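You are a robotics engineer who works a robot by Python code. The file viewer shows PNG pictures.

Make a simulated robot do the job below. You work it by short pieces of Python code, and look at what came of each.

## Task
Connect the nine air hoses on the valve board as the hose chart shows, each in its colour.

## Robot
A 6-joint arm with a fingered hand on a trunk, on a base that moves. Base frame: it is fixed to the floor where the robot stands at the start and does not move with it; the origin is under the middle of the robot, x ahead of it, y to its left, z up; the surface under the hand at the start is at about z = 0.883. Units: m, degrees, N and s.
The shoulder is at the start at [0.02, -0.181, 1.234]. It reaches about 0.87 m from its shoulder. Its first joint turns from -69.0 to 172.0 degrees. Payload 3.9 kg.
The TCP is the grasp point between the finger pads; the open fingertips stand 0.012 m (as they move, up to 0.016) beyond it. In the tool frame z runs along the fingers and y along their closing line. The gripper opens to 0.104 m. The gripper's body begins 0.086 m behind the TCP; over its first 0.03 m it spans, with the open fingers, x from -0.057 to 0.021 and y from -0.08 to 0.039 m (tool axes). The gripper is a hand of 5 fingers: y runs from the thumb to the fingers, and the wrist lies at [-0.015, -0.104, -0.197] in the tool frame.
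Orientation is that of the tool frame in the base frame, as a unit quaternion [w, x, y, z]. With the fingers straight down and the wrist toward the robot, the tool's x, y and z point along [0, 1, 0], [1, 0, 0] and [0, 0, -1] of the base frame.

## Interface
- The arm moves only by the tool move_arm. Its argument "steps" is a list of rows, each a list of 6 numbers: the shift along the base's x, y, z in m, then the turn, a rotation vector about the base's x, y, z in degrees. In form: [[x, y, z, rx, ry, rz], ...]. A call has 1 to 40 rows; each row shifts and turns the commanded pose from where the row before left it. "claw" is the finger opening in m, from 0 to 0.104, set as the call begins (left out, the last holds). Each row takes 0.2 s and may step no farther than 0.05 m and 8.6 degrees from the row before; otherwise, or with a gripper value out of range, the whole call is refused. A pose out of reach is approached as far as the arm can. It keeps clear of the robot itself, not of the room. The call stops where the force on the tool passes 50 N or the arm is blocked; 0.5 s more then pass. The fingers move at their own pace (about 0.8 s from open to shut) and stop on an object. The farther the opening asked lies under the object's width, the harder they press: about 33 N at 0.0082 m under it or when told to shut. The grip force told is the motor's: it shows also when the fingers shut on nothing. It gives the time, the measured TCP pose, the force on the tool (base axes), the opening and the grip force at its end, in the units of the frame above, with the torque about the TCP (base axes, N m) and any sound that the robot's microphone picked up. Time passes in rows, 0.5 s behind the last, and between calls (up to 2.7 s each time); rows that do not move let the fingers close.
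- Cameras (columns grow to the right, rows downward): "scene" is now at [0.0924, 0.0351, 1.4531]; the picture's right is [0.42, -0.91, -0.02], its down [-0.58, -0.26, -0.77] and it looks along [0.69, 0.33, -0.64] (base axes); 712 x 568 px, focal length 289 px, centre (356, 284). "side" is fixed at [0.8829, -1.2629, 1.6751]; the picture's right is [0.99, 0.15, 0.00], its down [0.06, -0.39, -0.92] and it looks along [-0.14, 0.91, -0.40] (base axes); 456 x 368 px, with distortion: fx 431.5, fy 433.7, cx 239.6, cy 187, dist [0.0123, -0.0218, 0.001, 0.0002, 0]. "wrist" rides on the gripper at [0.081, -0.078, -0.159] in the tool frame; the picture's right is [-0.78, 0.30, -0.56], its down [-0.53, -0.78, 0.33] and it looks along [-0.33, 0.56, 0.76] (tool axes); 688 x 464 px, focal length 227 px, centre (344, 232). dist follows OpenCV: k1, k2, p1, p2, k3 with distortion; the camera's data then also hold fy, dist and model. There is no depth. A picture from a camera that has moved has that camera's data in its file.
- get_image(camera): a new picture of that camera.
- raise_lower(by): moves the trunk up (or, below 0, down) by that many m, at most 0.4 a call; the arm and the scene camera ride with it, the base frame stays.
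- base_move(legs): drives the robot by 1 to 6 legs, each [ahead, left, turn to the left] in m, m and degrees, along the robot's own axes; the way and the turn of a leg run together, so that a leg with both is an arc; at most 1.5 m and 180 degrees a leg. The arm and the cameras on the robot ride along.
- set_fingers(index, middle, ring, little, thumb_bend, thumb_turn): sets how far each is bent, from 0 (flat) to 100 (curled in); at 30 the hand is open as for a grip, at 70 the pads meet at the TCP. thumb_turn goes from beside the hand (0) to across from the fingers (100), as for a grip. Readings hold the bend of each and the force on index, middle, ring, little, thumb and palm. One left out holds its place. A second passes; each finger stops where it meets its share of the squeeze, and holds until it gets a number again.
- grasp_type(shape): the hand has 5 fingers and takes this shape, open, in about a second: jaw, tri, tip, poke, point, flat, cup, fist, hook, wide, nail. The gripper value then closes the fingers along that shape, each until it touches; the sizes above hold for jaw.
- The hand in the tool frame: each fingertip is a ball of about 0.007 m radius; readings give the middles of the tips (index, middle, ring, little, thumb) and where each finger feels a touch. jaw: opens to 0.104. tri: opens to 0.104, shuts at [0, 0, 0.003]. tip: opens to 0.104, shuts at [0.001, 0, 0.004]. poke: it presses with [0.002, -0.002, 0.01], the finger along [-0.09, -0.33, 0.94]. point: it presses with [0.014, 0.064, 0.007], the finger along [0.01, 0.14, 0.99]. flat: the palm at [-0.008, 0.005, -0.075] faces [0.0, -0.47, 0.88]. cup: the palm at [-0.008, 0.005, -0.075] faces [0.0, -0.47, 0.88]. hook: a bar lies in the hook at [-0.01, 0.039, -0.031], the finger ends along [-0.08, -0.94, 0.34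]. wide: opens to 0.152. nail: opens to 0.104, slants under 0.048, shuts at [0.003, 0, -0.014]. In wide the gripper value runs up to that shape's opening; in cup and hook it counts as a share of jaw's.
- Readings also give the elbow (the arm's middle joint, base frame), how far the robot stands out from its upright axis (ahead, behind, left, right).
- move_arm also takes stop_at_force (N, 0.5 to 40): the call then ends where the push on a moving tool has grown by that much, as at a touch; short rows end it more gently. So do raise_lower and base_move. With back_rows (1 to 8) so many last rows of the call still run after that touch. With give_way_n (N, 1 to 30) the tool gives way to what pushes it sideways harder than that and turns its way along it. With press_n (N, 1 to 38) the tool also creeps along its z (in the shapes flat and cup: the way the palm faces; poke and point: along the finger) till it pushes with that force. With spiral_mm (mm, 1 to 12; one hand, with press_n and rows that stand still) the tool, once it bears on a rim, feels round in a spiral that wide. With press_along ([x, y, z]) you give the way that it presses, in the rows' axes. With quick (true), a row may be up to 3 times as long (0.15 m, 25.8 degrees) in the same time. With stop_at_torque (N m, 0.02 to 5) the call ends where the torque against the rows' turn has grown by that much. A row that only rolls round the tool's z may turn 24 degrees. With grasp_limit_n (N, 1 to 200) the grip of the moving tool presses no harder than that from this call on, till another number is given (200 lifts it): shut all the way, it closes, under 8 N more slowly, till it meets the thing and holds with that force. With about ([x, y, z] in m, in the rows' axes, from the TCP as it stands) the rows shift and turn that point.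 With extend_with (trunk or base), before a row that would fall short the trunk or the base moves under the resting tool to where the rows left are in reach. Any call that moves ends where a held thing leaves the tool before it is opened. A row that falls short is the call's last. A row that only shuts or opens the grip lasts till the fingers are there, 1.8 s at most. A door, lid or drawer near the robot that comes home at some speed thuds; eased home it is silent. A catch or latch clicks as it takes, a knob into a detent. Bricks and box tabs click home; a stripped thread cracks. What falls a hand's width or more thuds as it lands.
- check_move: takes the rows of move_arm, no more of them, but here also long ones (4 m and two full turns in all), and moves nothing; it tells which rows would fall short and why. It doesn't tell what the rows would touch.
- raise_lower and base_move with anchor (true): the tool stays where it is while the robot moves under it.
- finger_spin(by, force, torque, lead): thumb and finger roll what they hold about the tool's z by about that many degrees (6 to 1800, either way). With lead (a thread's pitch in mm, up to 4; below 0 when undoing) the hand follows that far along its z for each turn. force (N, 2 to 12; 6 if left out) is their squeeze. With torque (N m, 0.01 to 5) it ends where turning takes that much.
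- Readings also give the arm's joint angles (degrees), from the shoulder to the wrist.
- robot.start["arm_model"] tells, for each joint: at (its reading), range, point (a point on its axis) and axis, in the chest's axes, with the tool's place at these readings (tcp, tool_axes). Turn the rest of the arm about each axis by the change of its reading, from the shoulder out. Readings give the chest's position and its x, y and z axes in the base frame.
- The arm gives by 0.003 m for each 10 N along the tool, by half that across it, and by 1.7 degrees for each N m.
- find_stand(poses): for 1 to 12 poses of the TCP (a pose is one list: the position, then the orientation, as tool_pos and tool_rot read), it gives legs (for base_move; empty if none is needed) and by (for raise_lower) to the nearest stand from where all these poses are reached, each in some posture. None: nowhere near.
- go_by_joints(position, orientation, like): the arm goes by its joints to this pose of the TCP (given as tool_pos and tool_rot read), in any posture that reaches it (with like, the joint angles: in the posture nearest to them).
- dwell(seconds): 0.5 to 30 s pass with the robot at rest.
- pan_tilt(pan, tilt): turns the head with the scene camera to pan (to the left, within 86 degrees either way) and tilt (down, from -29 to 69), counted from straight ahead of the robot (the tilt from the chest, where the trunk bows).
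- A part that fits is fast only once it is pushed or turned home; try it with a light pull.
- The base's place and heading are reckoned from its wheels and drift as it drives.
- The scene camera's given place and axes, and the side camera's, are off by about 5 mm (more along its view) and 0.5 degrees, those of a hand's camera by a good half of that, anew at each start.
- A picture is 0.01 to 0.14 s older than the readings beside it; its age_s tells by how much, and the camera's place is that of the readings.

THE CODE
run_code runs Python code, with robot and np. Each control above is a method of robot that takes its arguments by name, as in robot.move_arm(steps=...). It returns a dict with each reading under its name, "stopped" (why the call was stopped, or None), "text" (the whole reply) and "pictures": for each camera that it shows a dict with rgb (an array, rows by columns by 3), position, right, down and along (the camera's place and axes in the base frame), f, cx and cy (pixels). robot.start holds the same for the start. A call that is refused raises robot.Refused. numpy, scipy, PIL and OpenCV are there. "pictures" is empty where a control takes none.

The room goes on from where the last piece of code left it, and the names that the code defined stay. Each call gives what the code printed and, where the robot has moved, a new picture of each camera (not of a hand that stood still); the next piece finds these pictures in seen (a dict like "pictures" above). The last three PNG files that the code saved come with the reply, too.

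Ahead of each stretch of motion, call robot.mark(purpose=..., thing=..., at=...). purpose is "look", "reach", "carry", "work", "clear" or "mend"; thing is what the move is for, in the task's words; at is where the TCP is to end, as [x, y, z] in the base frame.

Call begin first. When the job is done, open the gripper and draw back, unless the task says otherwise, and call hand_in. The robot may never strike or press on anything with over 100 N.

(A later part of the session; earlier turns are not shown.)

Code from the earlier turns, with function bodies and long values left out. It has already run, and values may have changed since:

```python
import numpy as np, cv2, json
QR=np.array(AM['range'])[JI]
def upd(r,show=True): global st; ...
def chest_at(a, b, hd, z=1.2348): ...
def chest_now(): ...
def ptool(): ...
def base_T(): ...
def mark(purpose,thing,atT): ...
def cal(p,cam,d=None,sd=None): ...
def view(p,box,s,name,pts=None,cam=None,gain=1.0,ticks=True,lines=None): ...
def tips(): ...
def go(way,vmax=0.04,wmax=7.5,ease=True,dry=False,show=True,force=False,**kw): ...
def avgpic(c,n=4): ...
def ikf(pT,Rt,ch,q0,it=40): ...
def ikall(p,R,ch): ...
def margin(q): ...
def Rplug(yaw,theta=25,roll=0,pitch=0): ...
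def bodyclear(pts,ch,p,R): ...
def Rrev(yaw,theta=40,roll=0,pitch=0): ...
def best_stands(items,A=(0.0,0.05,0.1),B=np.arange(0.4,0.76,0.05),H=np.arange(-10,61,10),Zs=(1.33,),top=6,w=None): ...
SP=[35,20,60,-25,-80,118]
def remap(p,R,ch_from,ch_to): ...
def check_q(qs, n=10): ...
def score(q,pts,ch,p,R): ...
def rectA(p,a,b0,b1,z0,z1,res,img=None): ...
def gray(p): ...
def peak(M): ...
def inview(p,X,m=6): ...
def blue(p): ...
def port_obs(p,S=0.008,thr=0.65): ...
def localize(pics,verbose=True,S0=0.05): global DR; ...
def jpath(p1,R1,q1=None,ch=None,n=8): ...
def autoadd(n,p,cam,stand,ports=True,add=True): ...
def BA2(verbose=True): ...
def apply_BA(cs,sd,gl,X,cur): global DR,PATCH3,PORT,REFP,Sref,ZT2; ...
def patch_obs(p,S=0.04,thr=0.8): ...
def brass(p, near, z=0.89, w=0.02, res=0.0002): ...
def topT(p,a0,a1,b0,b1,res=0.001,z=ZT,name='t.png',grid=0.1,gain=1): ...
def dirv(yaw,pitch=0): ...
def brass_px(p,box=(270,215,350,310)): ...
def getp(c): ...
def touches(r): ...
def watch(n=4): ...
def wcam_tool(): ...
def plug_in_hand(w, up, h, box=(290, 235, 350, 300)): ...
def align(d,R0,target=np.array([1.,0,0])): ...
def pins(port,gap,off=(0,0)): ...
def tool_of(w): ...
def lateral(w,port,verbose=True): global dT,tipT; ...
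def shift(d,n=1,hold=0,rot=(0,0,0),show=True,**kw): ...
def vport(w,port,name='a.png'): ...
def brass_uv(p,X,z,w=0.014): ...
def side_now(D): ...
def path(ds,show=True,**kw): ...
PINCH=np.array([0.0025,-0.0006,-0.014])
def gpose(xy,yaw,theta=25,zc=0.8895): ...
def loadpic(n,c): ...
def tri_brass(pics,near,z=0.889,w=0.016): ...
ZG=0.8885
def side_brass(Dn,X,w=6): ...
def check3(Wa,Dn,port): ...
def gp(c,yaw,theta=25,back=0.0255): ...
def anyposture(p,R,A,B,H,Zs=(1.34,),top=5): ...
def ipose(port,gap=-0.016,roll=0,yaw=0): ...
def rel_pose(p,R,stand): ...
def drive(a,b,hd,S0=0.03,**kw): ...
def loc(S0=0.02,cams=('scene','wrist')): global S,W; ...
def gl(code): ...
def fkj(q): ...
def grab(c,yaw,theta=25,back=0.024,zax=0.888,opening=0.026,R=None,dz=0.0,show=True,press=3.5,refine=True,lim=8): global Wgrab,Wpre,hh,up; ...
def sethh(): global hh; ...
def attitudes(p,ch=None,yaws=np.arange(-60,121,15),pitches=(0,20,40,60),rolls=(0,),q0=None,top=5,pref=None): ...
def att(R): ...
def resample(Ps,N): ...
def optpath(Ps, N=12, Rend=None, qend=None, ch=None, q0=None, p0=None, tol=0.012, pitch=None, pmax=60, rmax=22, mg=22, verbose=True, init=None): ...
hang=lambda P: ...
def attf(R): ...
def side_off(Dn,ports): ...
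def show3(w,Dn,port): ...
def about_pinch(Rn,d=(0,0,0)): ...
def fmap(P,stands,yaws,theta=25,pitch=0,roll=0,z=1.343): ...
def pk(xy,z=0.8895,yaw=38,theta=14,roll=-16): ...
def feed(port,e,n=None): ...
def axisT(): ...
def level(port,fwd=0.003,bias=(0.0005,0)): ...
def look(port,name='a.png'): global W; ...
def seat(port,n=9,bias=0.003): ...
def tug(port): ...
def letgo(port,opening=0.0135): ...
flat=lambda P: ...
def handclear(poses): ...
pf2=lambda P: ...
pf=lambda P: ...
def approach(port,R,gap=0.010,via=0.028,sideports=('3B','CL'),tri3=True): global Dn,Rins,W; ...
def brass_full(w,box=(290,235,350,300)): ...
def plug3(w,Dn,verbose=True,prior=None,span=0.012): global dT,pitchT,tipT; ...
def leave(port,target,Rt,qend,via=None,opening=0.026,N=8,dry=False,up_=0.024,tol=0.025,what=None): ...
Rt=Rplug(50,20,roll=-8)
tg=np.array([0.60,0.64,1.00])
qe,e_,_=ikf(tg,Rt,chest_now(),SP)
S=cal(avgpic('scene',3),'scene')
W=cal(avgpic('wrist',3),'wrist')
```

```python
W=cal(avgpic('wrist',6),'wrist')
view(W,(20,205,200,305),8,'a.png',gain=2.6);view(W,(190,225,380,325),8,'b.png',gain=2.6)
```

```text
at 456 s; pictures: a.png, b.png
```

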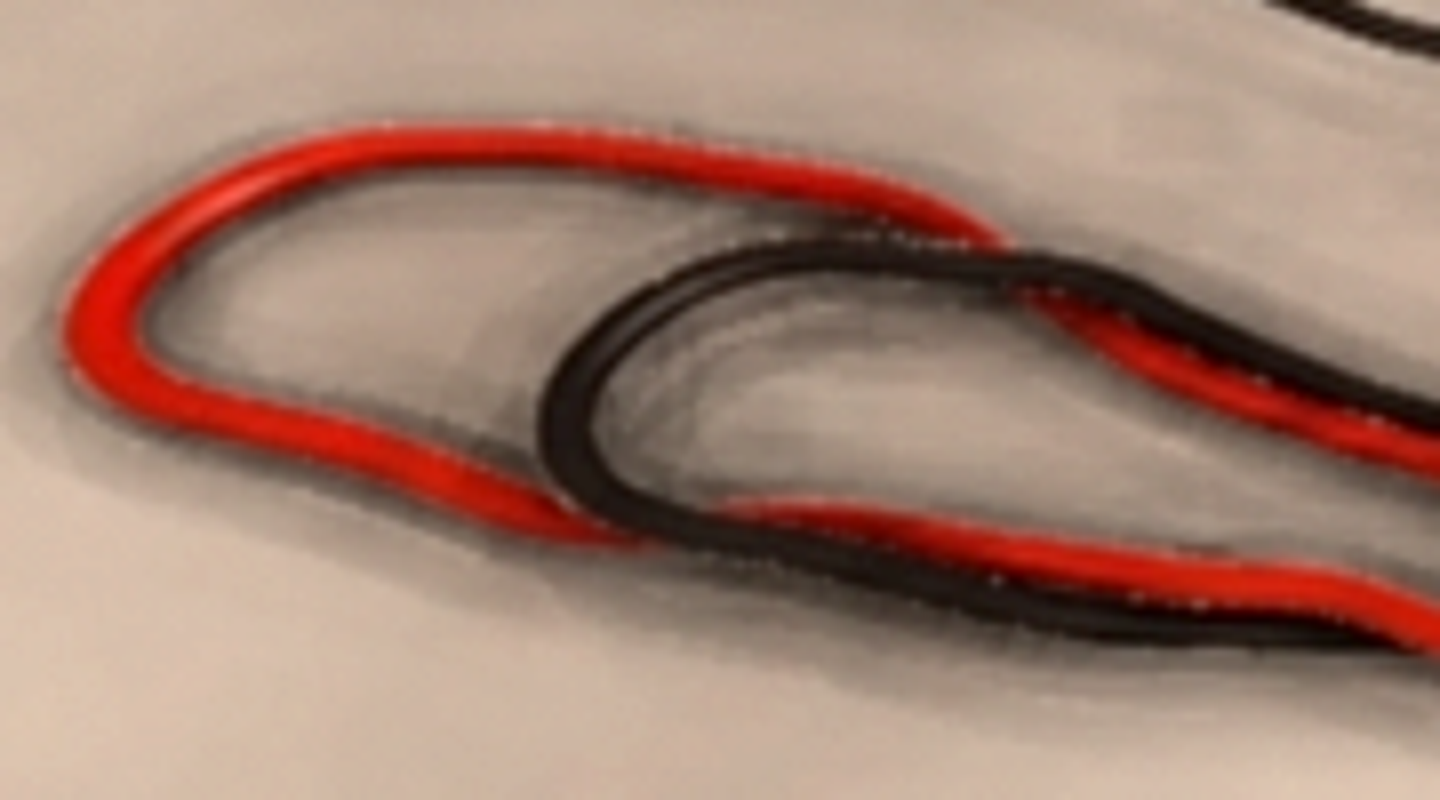

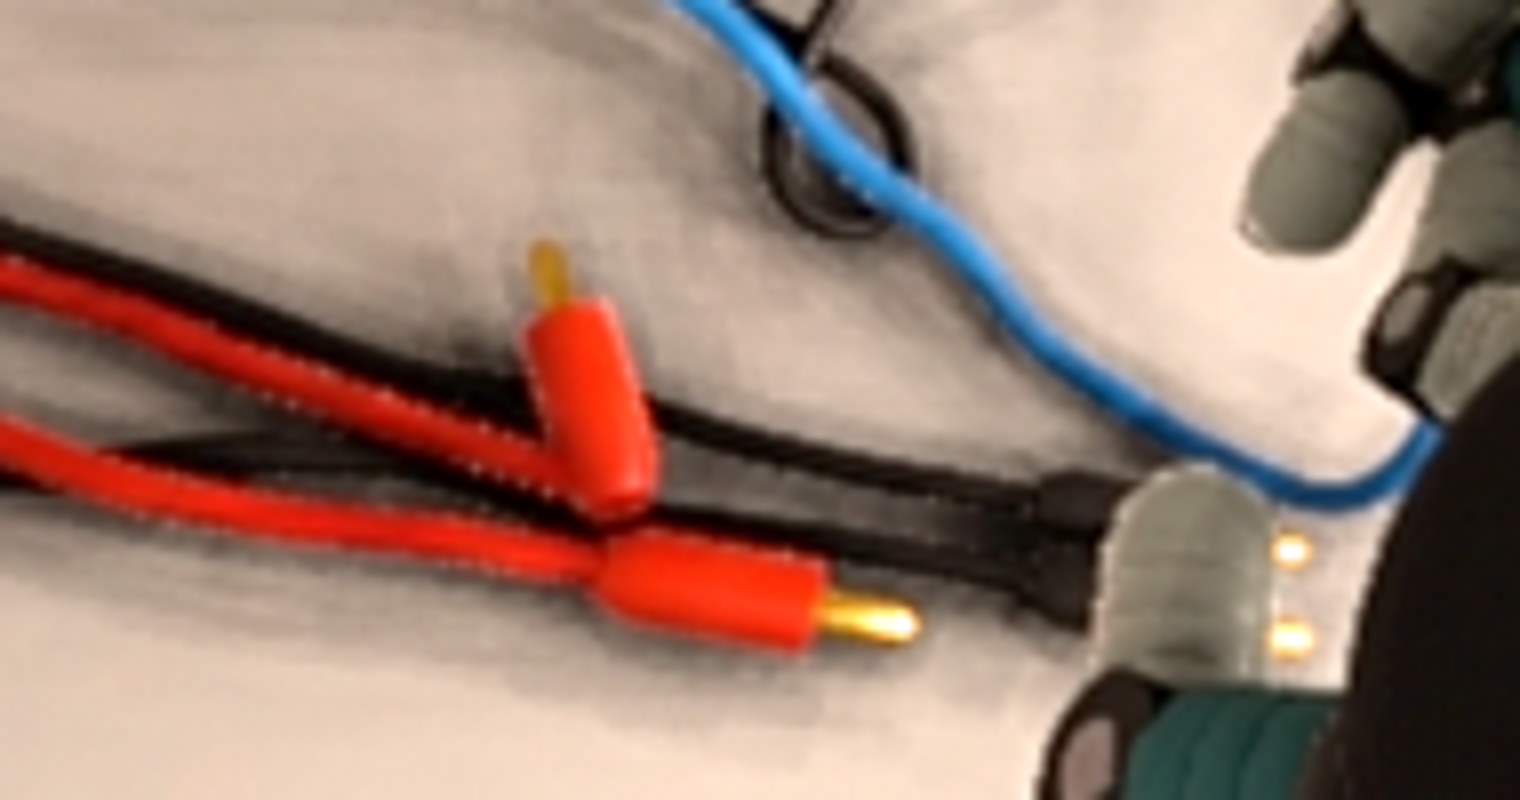

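```python
loc(0.01)
for y in (90,110,130,150,165):
    p,R=pk((0.603,0.582),yaw=y);q,e_,pts=ikf(p,R,chest_now(),[20,35,70,0,-85,110-y*0.8])
    p2,R2=pk((0.572,0.628),yaw=y);q2,e2,pts2=ikf(p2,R2,chest_now(),q)
    print(y,q.round(),round(e_,4),round(score(q,pts,chest_now(),p,R)),q2.round(),round(score(q2,pts2,chest_now(),p2,R2)))
p,R=gp((0.565,0.64),160);print(ikf(p,R,chest_now(),[20,35,70,0,-85,-20])[0].round())
p,R=pk((0.603,0.582),z=0.925,yaw=150)
go([(p,R)],dry=True)
```

```text
drift [-26.3  -0. ] -1.96 n 45 rms 0.18 base [ 0.092  0.711 38.14 ]
90 [-41.  43. 111. -28. -36.  99.] 0.0 25 [-35.  25. 117. -26. -41.  78.] 27
110 [-51.  68.  99. -69. -17. 156.] 0.0002 7 [-42.  43. 113. -18. -22.  79.] 12
130 [-45.  62. 100.   7.   6.  61.] 0.0365 -4 [-44.  55. 111.  11.  -6.  50.] -4
150 [-36.  79.  92. 157. -27. -83.] 0.0 7 [-37.  77. 106. 140. -15. -66.] 5
165 [-22.  69.  87. 133. -48. -74.] 0.0 31 [-26.  68.  99. 125. -39. -65.] 29
[ -8.  53.  93.  93. -64. -33.]
rows 15 err 0.213 qmin [-59.  11.  92. -57. -87.  61.] qmax [-12.  87. 131.  17.  28. 163.] qend [-50.  77.  92.   2.  28.  67.] step 59.0 elbow minz 1.019 wrist max a,b 0.586 0.652
    hand a<=0.679 (end 0.679) z>=0.926 b<=0.677 | cam a<=0.537
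would fall short: row 6, 7, 8, 9, 10, 11, 12, 13, 14 (row 6: the arm can't take that pose from this posture; short by 0.005 m and 5.0 degrees; no clear posture reaches the last pose from here; it does with the base 0.0 m ahead and 0.1 to the left; it does with the tool turned by [-7.0, 12.0, 5.0] degrees about the base axes; with extend_with the robot looks for a place from which the rows are in reach)
fingertips at the last pose, as now bent (base frame): [[0.478, 0.724, 0.947], [0.488, 0.689, 0.969], [0.504, 0.68, 0.973], [0.515, 0.675, 0.975], [0.468, 0.686, 0.937]]
at 456 s; pictures: scene, wrist, side
```

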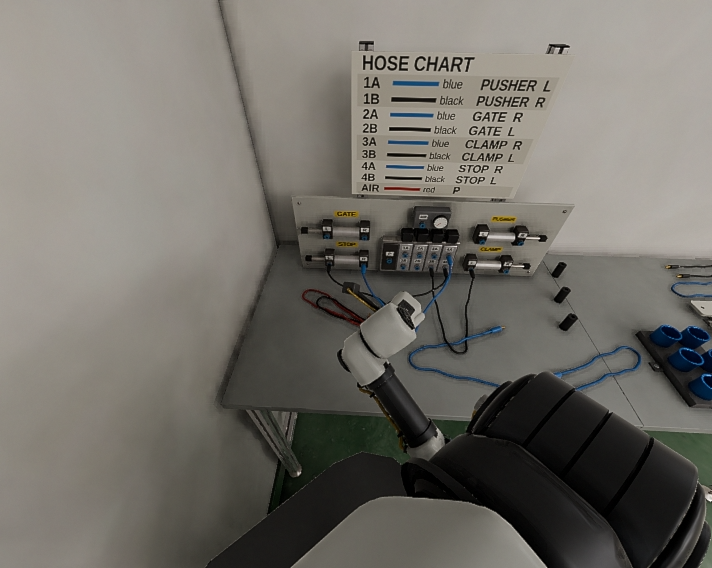

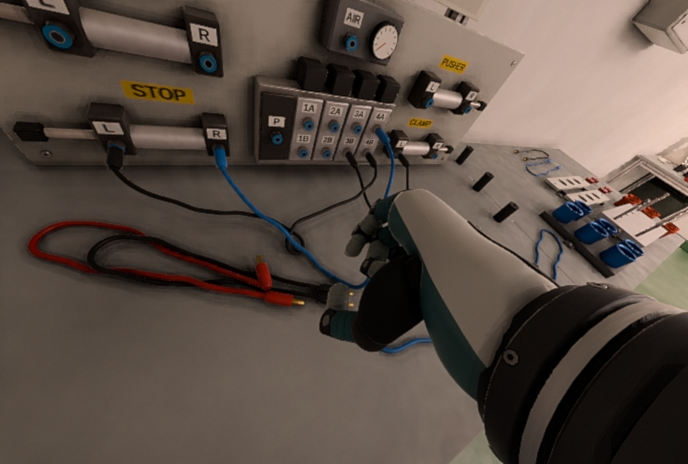

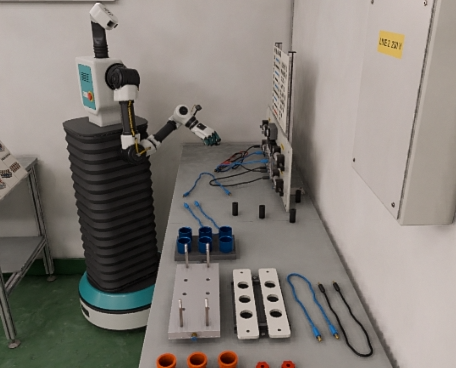

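```python
p,R=pk((0.603,0.582),z=0.925,yaw=75)
mark('reach','front plug of the black hose',pk((0.603,0.582),yaw=75)[0])
if go([(p,R)],dry=True):
    upd(robot.grasp_type(shape='poke'),False)
    go([(p,R)])
    W=cal(avgpic('wrist',3),'wrist')
    topT(W,0.53,0.70,0.52,0.72,0.0002,z=0.887,name='t2.png',gain=2,grid=0.02)
    print(tips()[0])
```

```text
rows 5 err 0.0 qmin [-36.  12. 121. -30. -86.  80.] qmax [-13.  35. 127. -25. -57.  94.] qend [-36.  35. 121. -26. -57.  94.] step 10.0 elbow minz 1.02 wrist max a,b 0.443 0.65
    hand a<=0.642 (end 0.642) z>=0.926 b<=0.674 | cam a<=0.537
rows 5 err 0.0 qmin [-36.  12. 121. -30. -86.  80.] qmax [-13.  35. 128. -24. -57.  94.] qend [-36.  35. 121. -26. -57.  94.] step 10.0 elbow minz 1.02 wrist max a,b 0.443 0.65
    hand a<=0.642 (end 0.642) z>=0.926 b<=0.674 | cam a<=0.537
t 459.4 stop None T [0.6001 0.5795 0.9299] F [ 0.048  -0.2184 -0.1   ] M [ 0.0121  0.0072 -0.01  ] gap 0.0 gf 0.0 ff [0.0, 0.0, 0.0, 0.0, 0.0, 0.0] q [-35.7, 35.3, 0.0, 121.6, -25.2, -58.2, 94.1]
{"joints allow a turn about the tool's z of": [80.0, -30.0]}
[0.6024 0.5817 0.9282]
at 459 s; pictures: scene, wrist, side, t2.png
```

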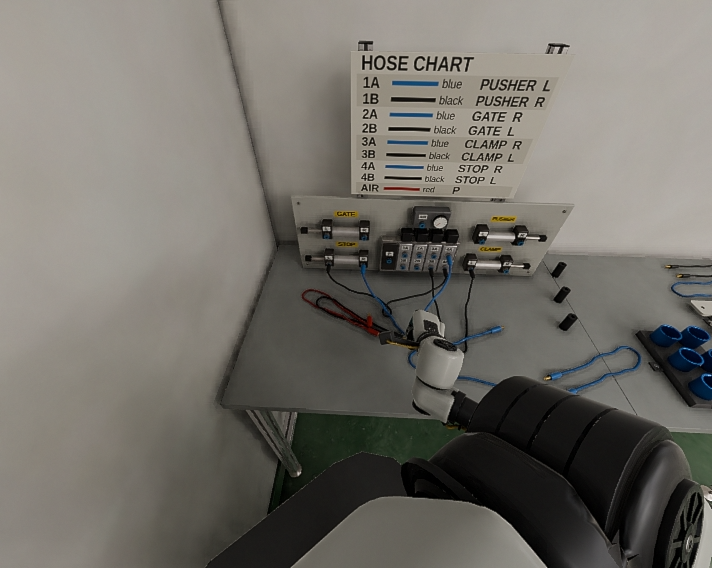

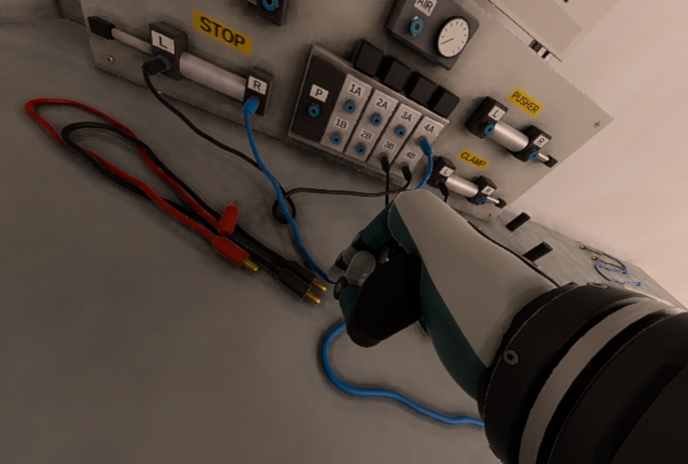

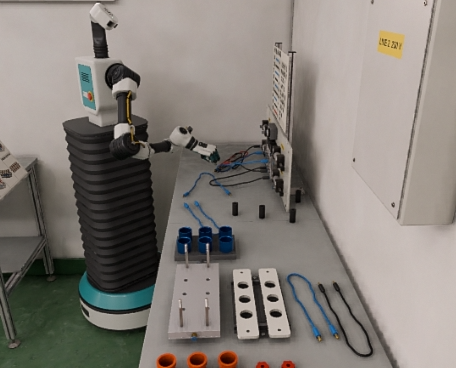

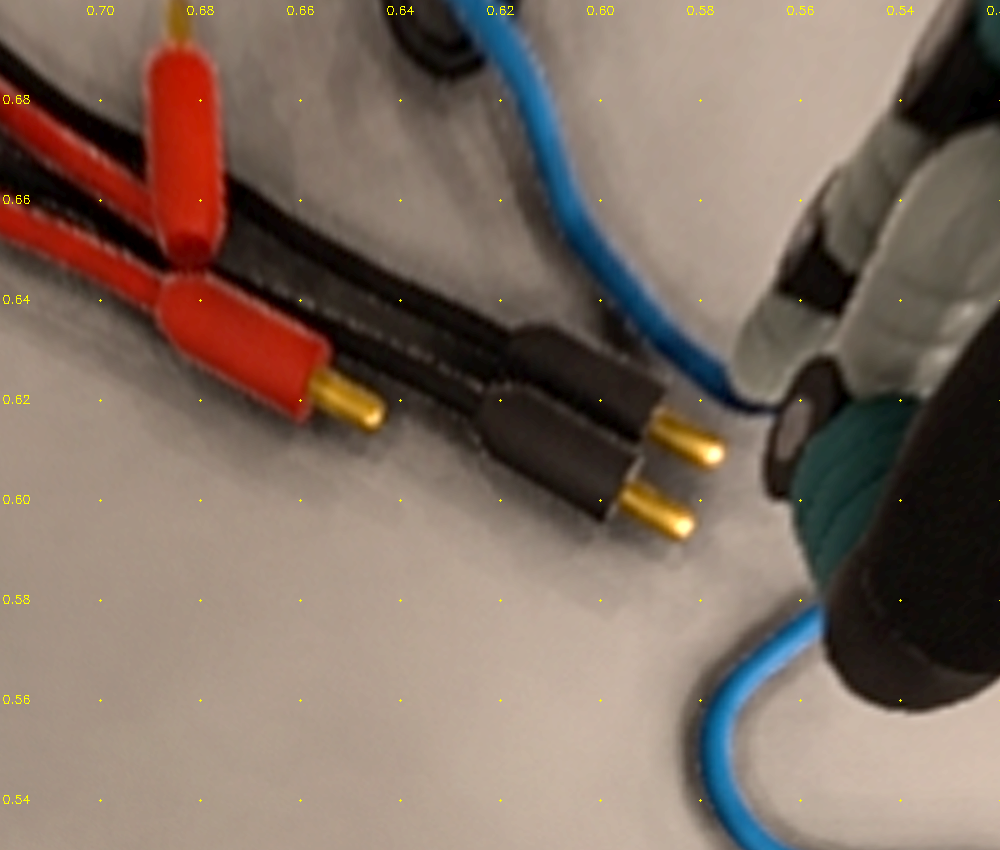

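```python
J=np.array([0.6155,0.6235])
mark('work','swing the black plug clear of its twin',pk(J+0.039*dirv(182)[:2],yaw=85)[0])
p,R=pk((0.6003,0.5765),yaw=75)
r=go([(p+[0,0,0.008],R)],vmax=0.02,show=False)
r=path([(p-ptool())/3]*3,stop_at_force=3);print(tips()[0],touches(r))
way=[pk((0.5945,0.586),yaw=75)]+[pk(J+0.039*dirv(t)[:2],yaw=75+(225-t)/43*10) for t in (225,210,195,182)]
pe,Re=way[-1];way.append((pe+[0.001,-0.004,0.03],Re))
if not r['stopped']:
    go(way,vmax=0.012,ease=False)
    W=cal(avgpic('wrist',3),'wrist')
    topT(W,0.53,0.70,0.52,0.72,0.0002,z=0.887,name='t2.png',gain=2,grid=0.02)
```

```text
t 461.7 stop None T [0.5951 0.5742 0.8919] F [-0.2673 -0.242   0.8   ] M [-0.0024 -0.0097  0.02  ] gap 0.0 gf 0.1 ff [0.0, 0.1, 0.1, 0.0, 0.1, 0.0] q [-35.1, 30.5, 0.0, 115.2, -29.2, -52.1, 93.3]
{"joints allow a turn about the tool's z of": [90.0, -70.0]}
[0.5963 0.5766 0.8899] []
rows 7 err 0.0 qmin [-36.  23. 115. -32. -52.  80.] qmax [-33.  29. 122. -25. -46.  91.] qend [-36.  29. 122. -25. -50.  82.] step 4.0 elbow minz 1.071 wrist max a,b 0.426 0.573
    hand a<=0.633 (end 0.619) z>=0.891 b<=0.629 | cam a<=0.487
t 464.3 stop None T [0.5698 0.6157 0.9196] F [-0.4368 -0.0961  0.4   ] M [-0.0024 -0.0097  0.02  ] gap 0.0 gf 0.1 ff [0.0, 0.0, 0.1, 0.1, 0.1, 0.0] q [-36.6, 27.6, 0.0, 123.1, -26.3, -49.6, 81.7]
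{"joints allow a turn about the tool's z of": [90.0, -30.0]}
at 464 s; pictures: scene, wrist, side, t2.png
```

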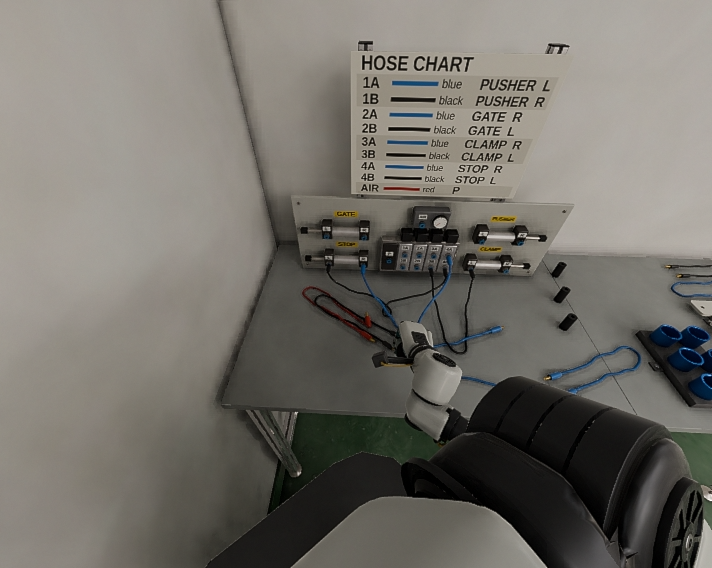

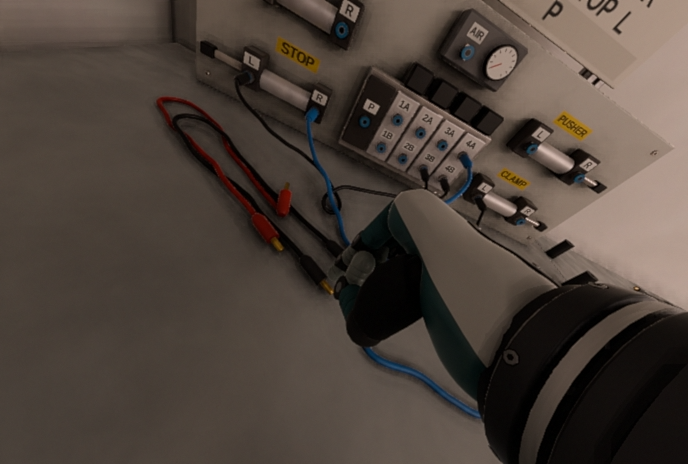

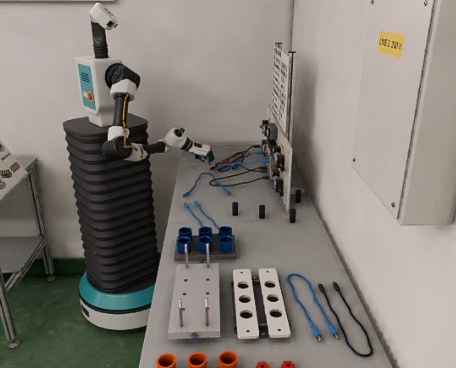

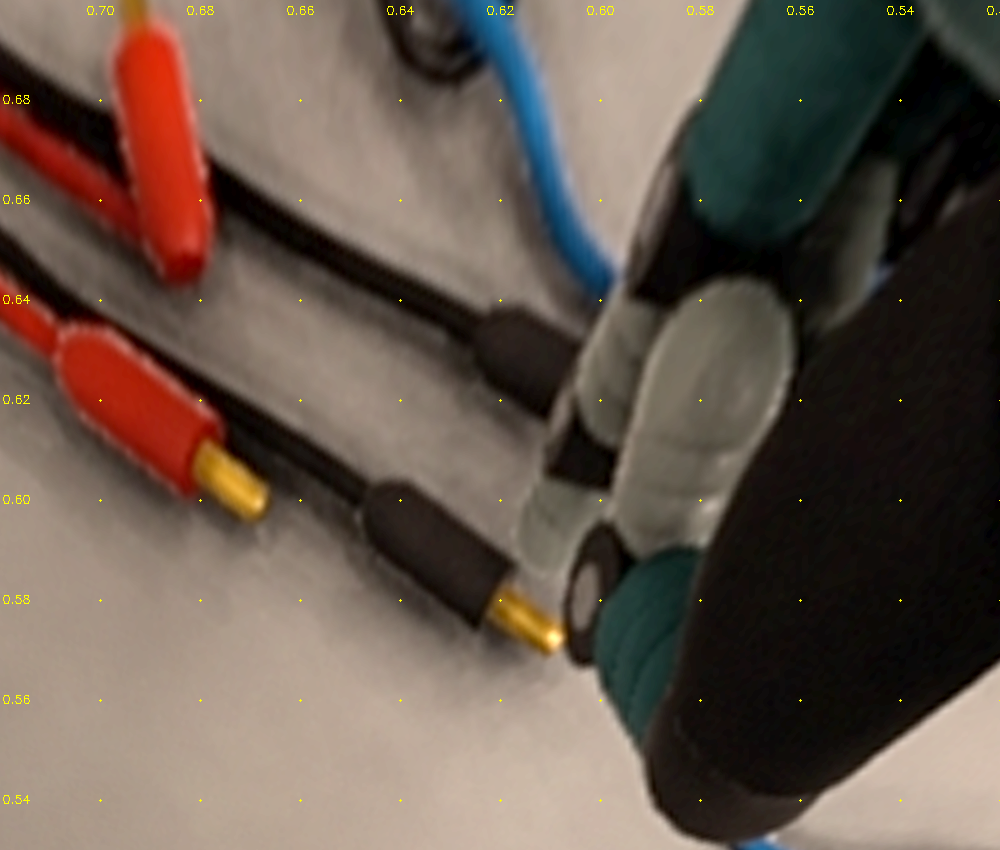

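```python
PV=np.array([0.685,0.742])
for y in (220,210,200,190,180):
    P=PV+0.150*dirv(y)[:2];print(y,P.round(3))
    fmap([P[0],P[1],0.875],[base_T()],list(range(150,230,10)))
```

```text
220 [0.57  0.646]
P [0.57  0.646 0.875] th 25
                     150 160 170 180 190 200 210 220
(0.09, 0.71, 38.14)   30  33  37  31  20  10   2   .
210 [0.555 0.667]
P [0.555 0.667 0.875] th 25
                     150 160 170 180 190 200 210 220
(0.09, 0.71, 38.14)   34  36  40  31  21  11   2   .
200 [0.544 0.691]
P [0.544 0.691 0.875] th 25
                     150 160 170 180 190 200 210 220
(0.09, 0.71, 38.14)   33  38  41  30  20  10   2   .
190 [0.537 0.716]
P [0.537 0.716 0.875] th 25
                     150 160 170 180 190 200 210 220
(0.09, 0.71, 38.14)   32  37  39  28  19   9   1   .
180 [0.535 0.742]
P [0.535 0.742 0.875] th 25
                     150 160 170 180 190 200 210 220
(0.09, 0.71, 38.14)   32  37  35  26  17   8   0   .
at 464 s; pictures: none, as the robot has not moved
```

```python
arc=[PV+r_*dirv(t)[:2] for t,r_ in ((234.5,0.169),(229,0.167),(222,0.165),(215,0.163),(208,0.161))]
print(np.round(arc,4))
mark('work','push the black plug out into free room',pk(arc[-1],yaw=95)[0])
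p,R=pk(arc[0],yaw=85)
way=[(p+[0,0,0.018],R),(p,R)]+[pk(x,yaw=85+k*2.5) for k,x in enumerate(arc[1:],1)]
pe,Re=way[-1];way.append((pe+[0.002,-0.004,0.035],Re))
go(way,vmax=0.014,ease=False)
W=cal(avgpic('wrist',3),'wrist');S=cal(avgpic('scene',3),'scene')
topT(W,0.48,0.72,0.56,0.82,0.00025,z=0.887,name='t2.png',gain=2,grid=0.02)
```

```text
[[0.5869 0.6044]
 [0.5754 0.616 ]
 [0.5624 0.6316]
 [0.5515 0.6485]
 [0.5428 0.6664]]
rows 11 err 0.0 qmin [-37.  15. 115. -28. -48.  60.] qmax [-34.  32. 127. -20. -40.  87.] qend [-35.  19. 127. -20. -46.  61.] step 6.0 elbow minz 1.06 wrist max a,b 0.425 0.586
    hand a<=0.628 (end 0.588) z>=0.891 b<=0.670 | cam a<=0.469
t 466.9 stop None T [0.543  0.6555 0.928 ] F [0.6307 0.0471 0.6   ] M [ 0.0194 -0.0049  0.    ] gap 0.0 gf 0.1 ff [0.1, 0.0, 0.0, 0.0, 0.0, 0.0] q [-35.1, 19.2, 0.0, 127.8, -19.8, -46.6, 61.5]
{"joints allow a turn about the tool's z of": [30.0, -50.0]}
at 467 s; pictures: scene, wrist, side, t2.png
```

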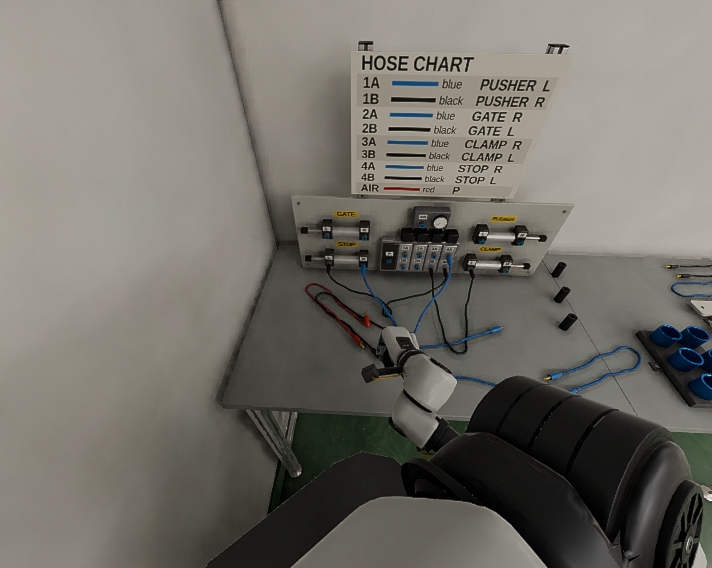

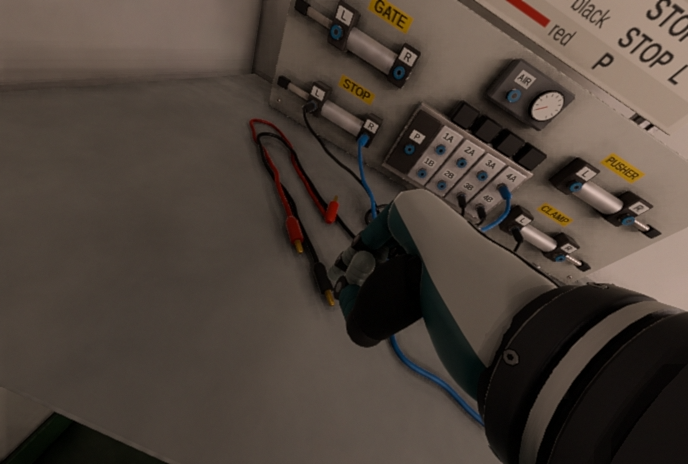

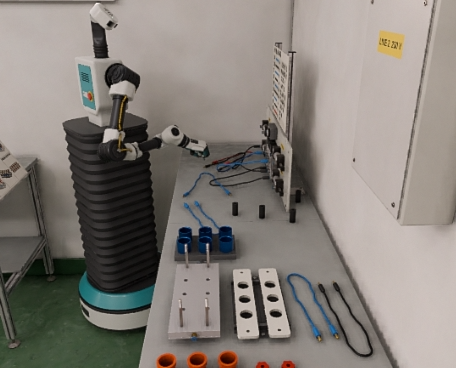

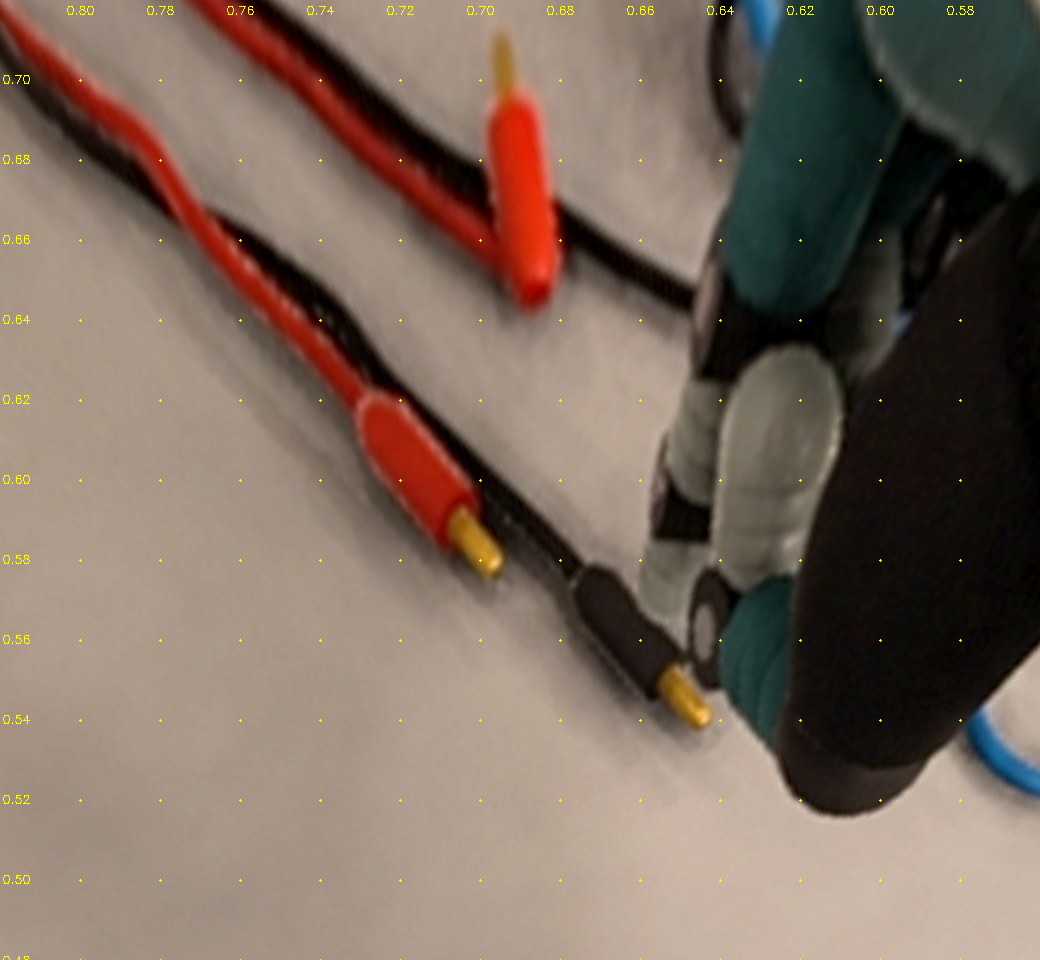

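```python
c,ang,sz=brass(W,(0.545,0.648),z=0.887,w=0.014);print(c,ang+180,sz)
for stand in (base_T(),(0.092,0.711,45),(0.092,0.711,52),(0.092,0.711,60)):
  ch=chest_at(*stand,1.343)
  for y in (205,212,219):
    for ro in (0,-6,6):
        R=Rplug(y,roll=ro);p=np.r_[c-dirv(y)[:2]*0.026,ZG]-R@PINCH
        q,e_,pts=ikf(p,R,ch,[10,50,90,90,-90,-30]);print(np.round(stand[2]),y,ro,q.round(),round(e_,3),round(score(q,pts,ch,p,R)))
```

```text
[0.5457 0.6494] 220.25686201524448 [0.0069 0.0169]
38.0 205 0 [  13.   34.   81.   76. -109.  -64.] 0.0 6
38.0 205 -6 [  14.   35.   77.   82. -108.  -68.] 0.0 7
38.0 205 6 [  13.   32.   84.   69. -110.  -61.] 0.0 5
38.0 212 0 [  16.   31.   79.   71. -114.  -70.] 0.0 1
38.0 212 -6 [  17.   32.   74.   77. -114.  -73.] 0.0 1
38.0 212 6 [  15.   29.   82.   65. -115.  -67.] 0.012 0
38.0 219 0 [  18.   28.   77.   66. -115.  -75.] 0.117 0
38.0 219 -6 [  20.   29.   72.   72. -115.  -78.] 0.115 0
38.0 219 6 [  17.   26.   81.   60. -115.  -73.] 0.134 0
45 205 0 [  2.  46.  86.  89. -98. -62.] 0.0 17
45 205 -6 [  2.  47.  82.  95. -97. -67.] 0.0 18
45 205 6 [  2.  44.  89.  82. -99. -57.] 0.0 16
45 212 0 [   5.   42.   84.   84. -105.  -66.] 0.0 10
45 212 -6 [   6.   43.   80.   90. -105.  -71.] 0.0 10
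45 212 6 [   5.   41.   88.   78. -106.  -62.] 0.0 9
45 219 0 [   8.   39.   83.   80. -111.  -71.] 0.0 4
45 219 -6 [  10.   40.   78.   85. -111.  -75.] 0.0 4
45 219 6 [   7.   38.   87.   74. -112.  -67.] 0.0 3
52 205 0 [-13.  59.  89. 104. -83. -64.] 0.0 32
52 205 -6 [-12.  59.  84. 109. -84. -70.] 0.0 31
52 205 6 [-13.  59.  93.  97. -83. -57.] 0.0 32
52 212 0 [ -8.  55.  88.  98. -91. -67.] 0.0 24
52 212 -6 [ -7.  55.  83. 104. -92. -72.] 0.0 23
52 212 6 [ -9.  55.  92.  92. -91. -61.] 0.0 24
52 219 0 [ -5.  52.  87.  94. -98. -70.] 0.0 17
52 219 -6 [ -3.  52.  82.  98. -99. -75.] 0.0 16
52 219 6 [ -6.  51.  92.  88. -98. -65.] 0.0 17
60 205 0 [-36.  78.  89. 130. -62. -76.] 0.0 30
60 205 -6 [-33.  74.  85. 133. -67. -83.] 0.0 31
60 205 6 [-38.  80.  94. 124. -58. -69.] 0.0 28
60 212 0 [-30.  73.  90. 120. -70. -75.] 0.0 36
60 212 -6 [-27.  70.  85. 124. -75. -81.] 0.0 39
60 212 6 [-32.  75.  94. 115. -67. -68.] 0.0 34
60 219 0 [-25.  69.  90. 113. -78. -75.] 0.0 37
60 219 -6 [-22.  66.  85. 117. -82. -81.] 0.0 33
60 219 6 [-26.  70.  95. 108. -75. -69.] 0.0 40
at 467 s; pictures: none, as the robot has not moved
```

```python
cB=c.copy()
for stand in ((0.092,0.711,48),(0.10,0.71,50)):
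    ch=chest_at(*stand,1.343);print(stand)
    for nm,(p,R),seed in [('grasp',gp(cB,219),[10,50,90,90,-90,-30]),('2B r0',ipose('2B',-0.03,0),SP),('2B r8',ipose('2B',-0.03,8),SP),('2B pre',ipose('2B',0.03,0),SP),('GL r0',ipose('GL',-0.03,0),SP),('GL r10',ipose('GL',-0.03,10),SP),('GL r22',ipose('GL',-0.03,22),SP)]:
        q,e_,pts=ikf(p,R,ch,seed);print('  ',nm,q.round(),round(e_,3),round(score(q,pts,ch,p,R)))
fmap([0.53,0.80,0.875],[(0.092,0.711,48),(0.05,0.71,43)],list(range(40,200,20)))
ch=chest_at(0.092,0.711,48,1.343)
for P in ([0.60,0.70,1.2],[0.60,0.72,1.52],[0.50,0.90,1.47],[0.53,0.70,1.25]):
    attitudes(np.array(P),ch,yaws=np.arange(0,230,20),pitches=(40,60,80),top=8)
```

```text
(0.092, 0.711, 48)
   grasp [   3.   44.   85.   86. -106.  -70.] 0.0 9
   2B r0 [ 14.  40.  66.  -4. -89. 133.] 0.0 26
   2B r8 [ 10.  45.  71.   8. -87. 137.] 0.0 28
   2B pre [ -1.  44.  85.   2. -98. 142.] 0.0 17
   GL r0 [ 56.  12.  35. -37. -97. 133.] 0.0 15
   GL r10 [ 52.  15.  47. -26. -99. 132.] 0.0 16
   GL r22 [  47.   19.   59.  -13. -100.  134.] 0.0 15
(0.1, 0.71, 50)
   grasp [  -2.   49.   89.   90. -101.  -69.] 0.0 14
   2B r0 [  8.  44.  71.   1. -91. 137.] 0.0 24
   2B r8 [  3.  49.  76.  13. -88. 142.] 0.0 27
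   2B pre [ -7.  48.  90.   8. -98. 148.] 0.0 17
   GL r0 [  52.   14.   42.  -35. -101.  131.] 0.0 14
   GL r10 [  48.   17.   53.  -24. -103.  132.] 0.0 12
   GL r22 [  43.   21.   65.  -10. -103.  136.] 0.0 12
P [0.53  0.8   0.875] th 25
                      40  60  80 100 120 140 160 180
(0.09, 0.71, 48.0)   -15 -15 -15  23  23  26  33  37
(0.05, 0.71, 43.0)   -15 -15 -10  29  30  35  43  26
[0.6 0.7 1.2] [(9, 180, 40, 0, [18, 72, 81, 143, -106, -5]), (1, 180, 60, 0, [21, 64, 70, 149, -114, 7]), (-8, 20, 60, 0, [-14, -1, 136, -73, -71, 141]), (-15, 0, 40, 0, [10, -7, 128, -81, -99, 117]), (-15, 0, 60, 0, [-2, -7, 124, -89, -84, 144]), (-15, 20, 40, 0, [1, -4, 142, -63, -91, 107]), (-16, 160, 80, 0, [-62, 104, 81, 34, 100, 131])]
[0.6  0.72 1.52] [(17, 0, 80, 0, [49, -6, 123, -93, -74, 108]), (14, 0, 60, 0, [62, -9, 117, -93, -90, 87]), (14, 20, 60, 0, [67, -7, 130, -73, -97, 70]), (11, 160, 60, 0, [55, 77, 81, 153, -92, 49]), (8, 20, 80, 0, [51, -7, 136, -70, -76, 91]), (6, 0, 40, 0, [75, -4, 107, -93, -109, 72]), (4, 160, 40, 0, [75, 66, 80, 131, -111, 52]), (0, 20, 40, 0, [79, -2, 118, -76, -115, 57])]
[0.5  0.9  1.47] [(32, 160, 60, 0, [49, 55, 112, 127, -69, 65]), (23, 160, 40, 0, [62, 46, 110, 113, -92, 66]), (22, 180, 60, 0, [60, 39, 94, 132, -93, 60]), (21, 180, 80, 0, [48, 43, 99, 143, -77, 62]), (20, 160, 80, 0, [36, 61, 115, 144, -49, 59]), (18, 140, 40, 0, [56, 56, 126, 100, -79, 83]), (17, 200, 80, 0, [58, 30, 82, 146, -98, 66]), (8, 140, 60, 0, [35, 80, 129, 120, -37, 76])]
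[0.53 0.7  1.25] [(0, 200, 40, 0, [25, 69, 94, 150, -115, 5]), (-15, 0, 80, 0, [-13, -17, 129, -113, -71, 167]), (-15, 20, 80, 0, [-26, -13, 139, -101, -54, 171])]
at 467 s; pictures: none, as the robot has not moved
```

```python
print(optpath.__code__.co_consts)
stand=(0.092,0.711,48);ch=chest_at(*stand,1.343)
pg,Rg=gp(cB,219);qg=ikf(pg,Rg,ch,[10,50,90,90,-90,-30])[0]
pf=lambda P: float(np.clip((P[2]-0.92)/0.30*65,0,65))
for qe in ([49,-6,123,-93,-74,108],[55,77,81,153,-92,49]):
    Re=Rplug(0 if qe[3]<0 else 160,pitch=65);top=np.array([0.66,0.76,1.52]);qe_,e_,_=ikf(top,Re,ch,qe);print(qe_.round(),e_)
    way,Q=optpath([[0.60,0.69,1.0],[0.66,0.73,1.2],top],N=14,ch=ch,q0=qg,p0=pg,Rend=Re,qend=qe_,pitch=pf,tol=0.03,rmax=30)
```

```text
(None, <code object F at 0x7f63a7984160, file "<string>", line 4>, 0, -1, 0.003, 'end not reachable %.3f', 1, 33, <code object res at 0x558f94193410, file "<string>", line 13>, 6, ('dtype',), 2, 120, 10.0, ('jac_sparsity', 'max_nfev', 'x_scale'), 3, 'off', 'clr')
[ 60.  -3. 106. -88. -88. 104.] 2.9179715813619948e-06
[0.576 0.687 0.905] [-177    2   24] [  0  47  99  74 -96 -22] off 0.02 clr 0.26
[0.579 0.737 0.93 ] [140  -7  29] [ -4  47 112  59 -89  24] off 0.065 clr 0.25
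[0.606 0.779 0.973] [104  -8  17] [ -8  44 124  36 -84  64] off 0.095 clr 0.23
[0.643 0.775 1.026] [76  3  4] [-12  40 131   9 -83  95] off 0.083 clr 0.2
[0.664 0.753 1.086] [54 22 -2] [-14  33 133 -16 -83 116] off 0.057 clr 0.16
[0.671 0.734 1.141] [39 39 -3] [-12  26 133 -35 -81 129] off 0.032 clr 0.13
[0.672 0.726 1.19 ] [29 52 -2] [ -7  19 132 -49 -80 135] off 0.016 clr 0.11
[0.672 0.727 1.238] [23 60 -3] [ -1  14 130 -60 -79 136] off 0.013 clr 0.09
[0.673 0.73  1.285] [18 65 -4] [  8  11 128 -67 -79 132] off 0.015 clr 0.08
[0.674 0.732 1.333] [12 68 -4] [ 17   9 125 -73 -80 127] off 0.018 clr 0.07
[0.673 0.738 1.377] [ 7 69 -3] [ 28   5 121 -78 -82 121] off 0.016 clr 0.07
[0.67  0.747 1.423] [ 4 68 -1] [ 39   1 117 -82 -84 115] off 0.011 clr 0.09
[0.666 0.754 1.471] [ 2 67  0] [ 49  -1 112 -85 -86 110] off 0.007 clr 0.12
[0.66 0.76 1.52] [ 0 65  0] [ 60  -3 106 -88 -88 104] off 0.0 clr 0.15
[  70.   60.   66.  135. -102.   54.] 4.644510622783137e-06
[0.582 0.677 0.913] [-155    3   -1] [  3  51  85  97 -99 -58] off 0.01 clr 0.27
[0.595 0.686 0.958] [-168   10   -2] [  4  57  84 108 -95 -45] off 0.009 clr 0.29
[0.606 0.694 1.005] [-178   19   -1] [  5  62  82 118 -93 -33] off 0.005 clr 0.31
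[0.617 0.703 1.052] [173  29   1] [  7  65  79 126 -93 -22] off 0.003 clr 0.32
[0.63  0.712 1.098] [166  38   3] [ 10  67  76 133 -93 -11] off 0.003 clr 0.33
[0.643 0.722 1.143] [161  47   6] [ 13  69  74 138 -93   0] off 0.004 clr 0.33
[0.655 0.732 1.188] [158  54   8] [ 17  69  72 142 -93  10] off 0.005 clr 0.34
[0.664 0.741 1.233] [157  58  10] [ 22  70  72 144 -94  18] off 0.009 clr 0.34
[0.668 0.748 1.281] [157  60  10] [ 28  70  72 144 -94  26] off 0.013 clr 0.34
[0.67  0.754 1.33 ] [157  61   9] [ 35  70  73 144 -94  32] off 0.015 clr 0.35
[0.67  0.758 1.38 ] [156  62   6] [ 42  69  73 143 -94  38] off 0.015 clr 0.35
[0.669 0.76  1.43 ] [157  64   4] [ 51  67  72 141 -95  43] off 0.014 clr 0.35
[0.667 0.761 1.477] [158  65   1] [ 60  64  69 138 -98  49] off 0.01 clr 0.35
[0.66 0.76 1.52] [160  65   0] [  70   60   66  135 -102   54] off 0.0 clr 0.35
at 467 s; pictures: none, as the robot has not moved
```

```python
top=np.array([0.64,0.77,1.52]);Rtop=Rplug(160,pitch=65);qtop=ikf(top,Rtop,ch,[70,60,66,135,-102,54])[0]
pre,Rpre=ipose('2B',0.035,4);qpre=ikf(pre,Rpre,ch,SP)[0]
pf2=lambda P: float(np.clip((P[2]-0.96)/0.30*65,0,65))
way,Q=optpath([[0.53,0.90,1.51],[0.52,0.88,1.43],[0.56,0.74,1.36],[0.64,0.60,1.18],[0.74,0.545,1.0],pre],N=20,ch=ch,q0=qtop,p0=top,Rend=Rpre,qend=qpre,pitch=pf2,tol=0.025,rmax=35)
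```

```text
[0.61  0.81  1.519] [165  65  -2] [ 64  57  79 138 -93  56] off 0.004 clr 0.33
[0.578 0.846 1.515] [169  65  -3] [ 63  51  84 137 -90  56] off 0.003 clr 0.31
[0.549 0.872 1.507] [173  66  -5] [ 61  47  88 137 -87  56] off 0.008 clr 0.29
[0.529 0.883 1.484] [176  66  -4] [ 57  45  92 137 -86  56] off 0.014 clr 0.28
[0.524 0.876 1.449] [177  65  -1] [ 52  47  94 139 -88  54] off 0.009 clr 0.28
[0.53  0.853 1.418] [177  63   4] [ 48  53  95 142 -90  52] off 0.003 clr 0.3
[0.544 0.821 1.394] [175  59   8] [ 44  60  94 144 -93  49] off 0.011 clr 0.32
[0.56  0.79  1.372] [173  56  11] [ 39  67  93 146 -95  44] off 0.022 clr 0.34
[0.577 0.764 1.345] [171  55  13] [ 34  72  89 147 -98  38] off 0.035 clr 0.35
[0.596 0.741 1.308] [170  54  14] [  28   74   85  148 -100   31] off 0.04 clr 0.36
[0.614 0.717 1.268] [169  54  15] [  22   76   80  148 -101   22] off 0.045 clr 0.36
[0.632 0.689 1.227] [166  52  15] [  16   77   74  147 -102   14] off 0.047 clr 0.36
[0.648 0.66  1.189] [162  49  17] [  12   78   70  144 -103    7] off 0.047 clr 0.36
[0.664 0.633 1.151] [157  44  21] [   8   79   66  138 -101    3] off 0.046 clr 0.36
[0.685 0.614 1.113] [149  36  28] [  7  79  66 128 -97   5] off 0.038 clr 0.36
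[0.717 0.604 1.076] [132  23  36] [  6  77  68 114 -90  15] off 0.045 clr 0.36
[0.764 0.602 1.04 ] [102   4  39] [  5  75  72  95 -81  36] off 0.067 clr 0.35
[0.801 0.605 0.997] [67 -9 35] [  4  68  78  72 -77  69] off 0.088 clr 0.33
[0.822 0.585 0.964] [ 33 -12  20] [  1  60  84  41 -81 108] off 0.079 clr 0.3
[0.783 0.531 0.931] [0 0 4] [ -5  47  89   9 -96 146] off 0.0 clr 0.26
at 467 s; pictures: none, as the robot has not moved
```

```python
mid=np.array([0.68,0.565,1.02]);Rmid=Rplug(22,pitch=12);qmid,e_,pts=ikf(mid,Rmid,ch,SP);print(qmid.round(),e_,score(qmid,pts,ch,mid,Rmid))
tch=np.array([0.52,0.88,1.43]);Rtch=Rplug(165,pitch=62);qtch,e_,pts=ikf(tch,Rtch,ch,[52,47,94,139,-88,54]);print(qtch.round(),e_)
pf2=lambda P: float(np.clip((P[2]-1.05)/0.30*60,5,60))
way,Q=optpath([[0.55,0.77,1.37],[0.60,0.66,1.22],[0.635,0.60,1.10],mid],N=18,ch=ch,q0=qtch,p0=tch,Rend=Rmid,qend=qmid,pitch=pf2,tol=0.012,rmax=35,wp=25)
```

```text
[-52.  86. 131.  14. -96. 172.] 0.1510492152718921 0.0
[ 43.  58. 106. 137. -73.  52.] 1.3926605431520974e-05
Traceback (most recent call last):
  File "code195", line 4, in <module>
    way,Q=optpath([[0.55,0.77,1.37],[0.60,0.66,1.22],[0.635,0.60,1.10],mid],N=18,ch=ch,q0=qtch,p0=tch,Rend=Rmid,qend=qmid,pitch=pf2,tol=0.012,rmax=35,wp=25)
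          ~~~~~~~^^^^^^^^^^^^^^^^^^^^^^^^^^^^^^^^^^^^^^^^^^^^^^^^^^^^^^^^^^^^^^^^^^^^^^^^^^^^^^^^^^^^^^^^^^^^^^^^^^^^^^^^^^^^^^^^^^^^^^^^^^^^^^^^^^^^^^^^^^^
RuntimeError: end not reachable 0.150
at 467 s; pictures: none, as the robot has not moved
```

```python
items=[(*gp(cB,217),[10,50,90,90,-90,-30]),(*ipose('2B',-0.03,4),SP),(*ipose('2B',0.035,4),SP),(np.array([0.70,0.60,1.03]),Rplug(25,pitch=8),SP)]
o=best_stands(items,A=(0.0,0.03,0.06,0.09,0.12),B=np.arange(0.56,0.73,0.04),H=np.arange(36,66,4),Zs=(1.343,),top=10)
```

```text
8.9 (0.12, 0.68, 48.0, 1.343) [12. 21. 13.  9.] [[1, 42, 92, 85, -103, -63], [10, 40, 76, -1, -94, 137], [-4, 42, 94, 4, -102, 146], [-21, 47, 129, -4, -106, 142]]
8.6 (0.03, 0.56, 60.0, 1.343) [10. 19. 17.  9.] [[20, 40, 63, 78, -105, -70], [33, 39, 39, -8, -82, 136], [13, 41, 69, 1, -98, 144], [-4, 45, 110, -3, -106, 139]]
8.3 (0.12, 0.72, 44.0, 1.343) [ 8. 24. 16. 14.] [[2, 41, 91, 83, -107, -67], [12, 39, 74, -2, -91, 133], [-3, 42, 93, 3, -99, 143], [-27, 58, 130, 3, -100, 151]]
8.0 (0.09, 0.68, 48.0, 1.343) [ 8. 26. 16. 12.] [[7, 40, 84, 82, -107, -67], [17, 38, 66, -4, -89, 133], [2, 41, 87, 2, -99, 142], [-18, 50, 124, -1, -103, 142]]
7.8 (0.09, 0.64, 52.0, 1.343) [11. 23. 14.  8.] [[6, 41, 84, 83, -104, -64], [16, 39, 67, -2, -92, 137], [1, 42, 88, 3, -101, 146], [-14, 45, 123, -5, -107, 139]]
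7.8 (0.06, 0.64, 52.0, 1.343) [ 8. 29. 17. 11.] [[13, 40, 75, 80, -107, -69], [24, 38, 55, -6, -86, 133], [7, 41, 79, 1, -98, 142], [-11, 47, 118, -2, -104, 139]]
7.7 (0.06, 0.6, 56.0, 1.343) [11. 26. 15.  8.] [[12, 40, 75, 81, -104, -66], [23, 39, 56, -4, -89, 137], [7, 41, 79, 2, -100, 145], [-9, 45, 117, -4, -107, 139]]
7.5 (0.03, 0.6, 56.0, 1.343) [ 8. 20. 19. 11.] [[20, 39, 64, 77, -107, -72], [33, 38, 40, -10, -81, 134], [13, 40, 70, 0, -96, 141], [-6, 47, 111, -2, -104, 138]]
7.5 (0.12, 0.64, 48.0, 1.343) [ 7. 19. 11.  8.] [[7, 35, 90, 78, -108, -61], [16, 34, 73, -8, -96, 135], [3, 34, 91, -5, -104, 141], [-7, 28, 123, -20, -107, 122]]
7.4 (0.06, 0.56, 56.0, 1.343) [ 8. 27. 14.  7.] [[19, 35, 71, 75, -107, -66], [29, 34, 50, -11, -88, 136], [14, 35, 74, -5, -101, 142], [2, 32, 111, -17, -108, 126]]
at 467 s; pictures: none, as the robot has not moved
```

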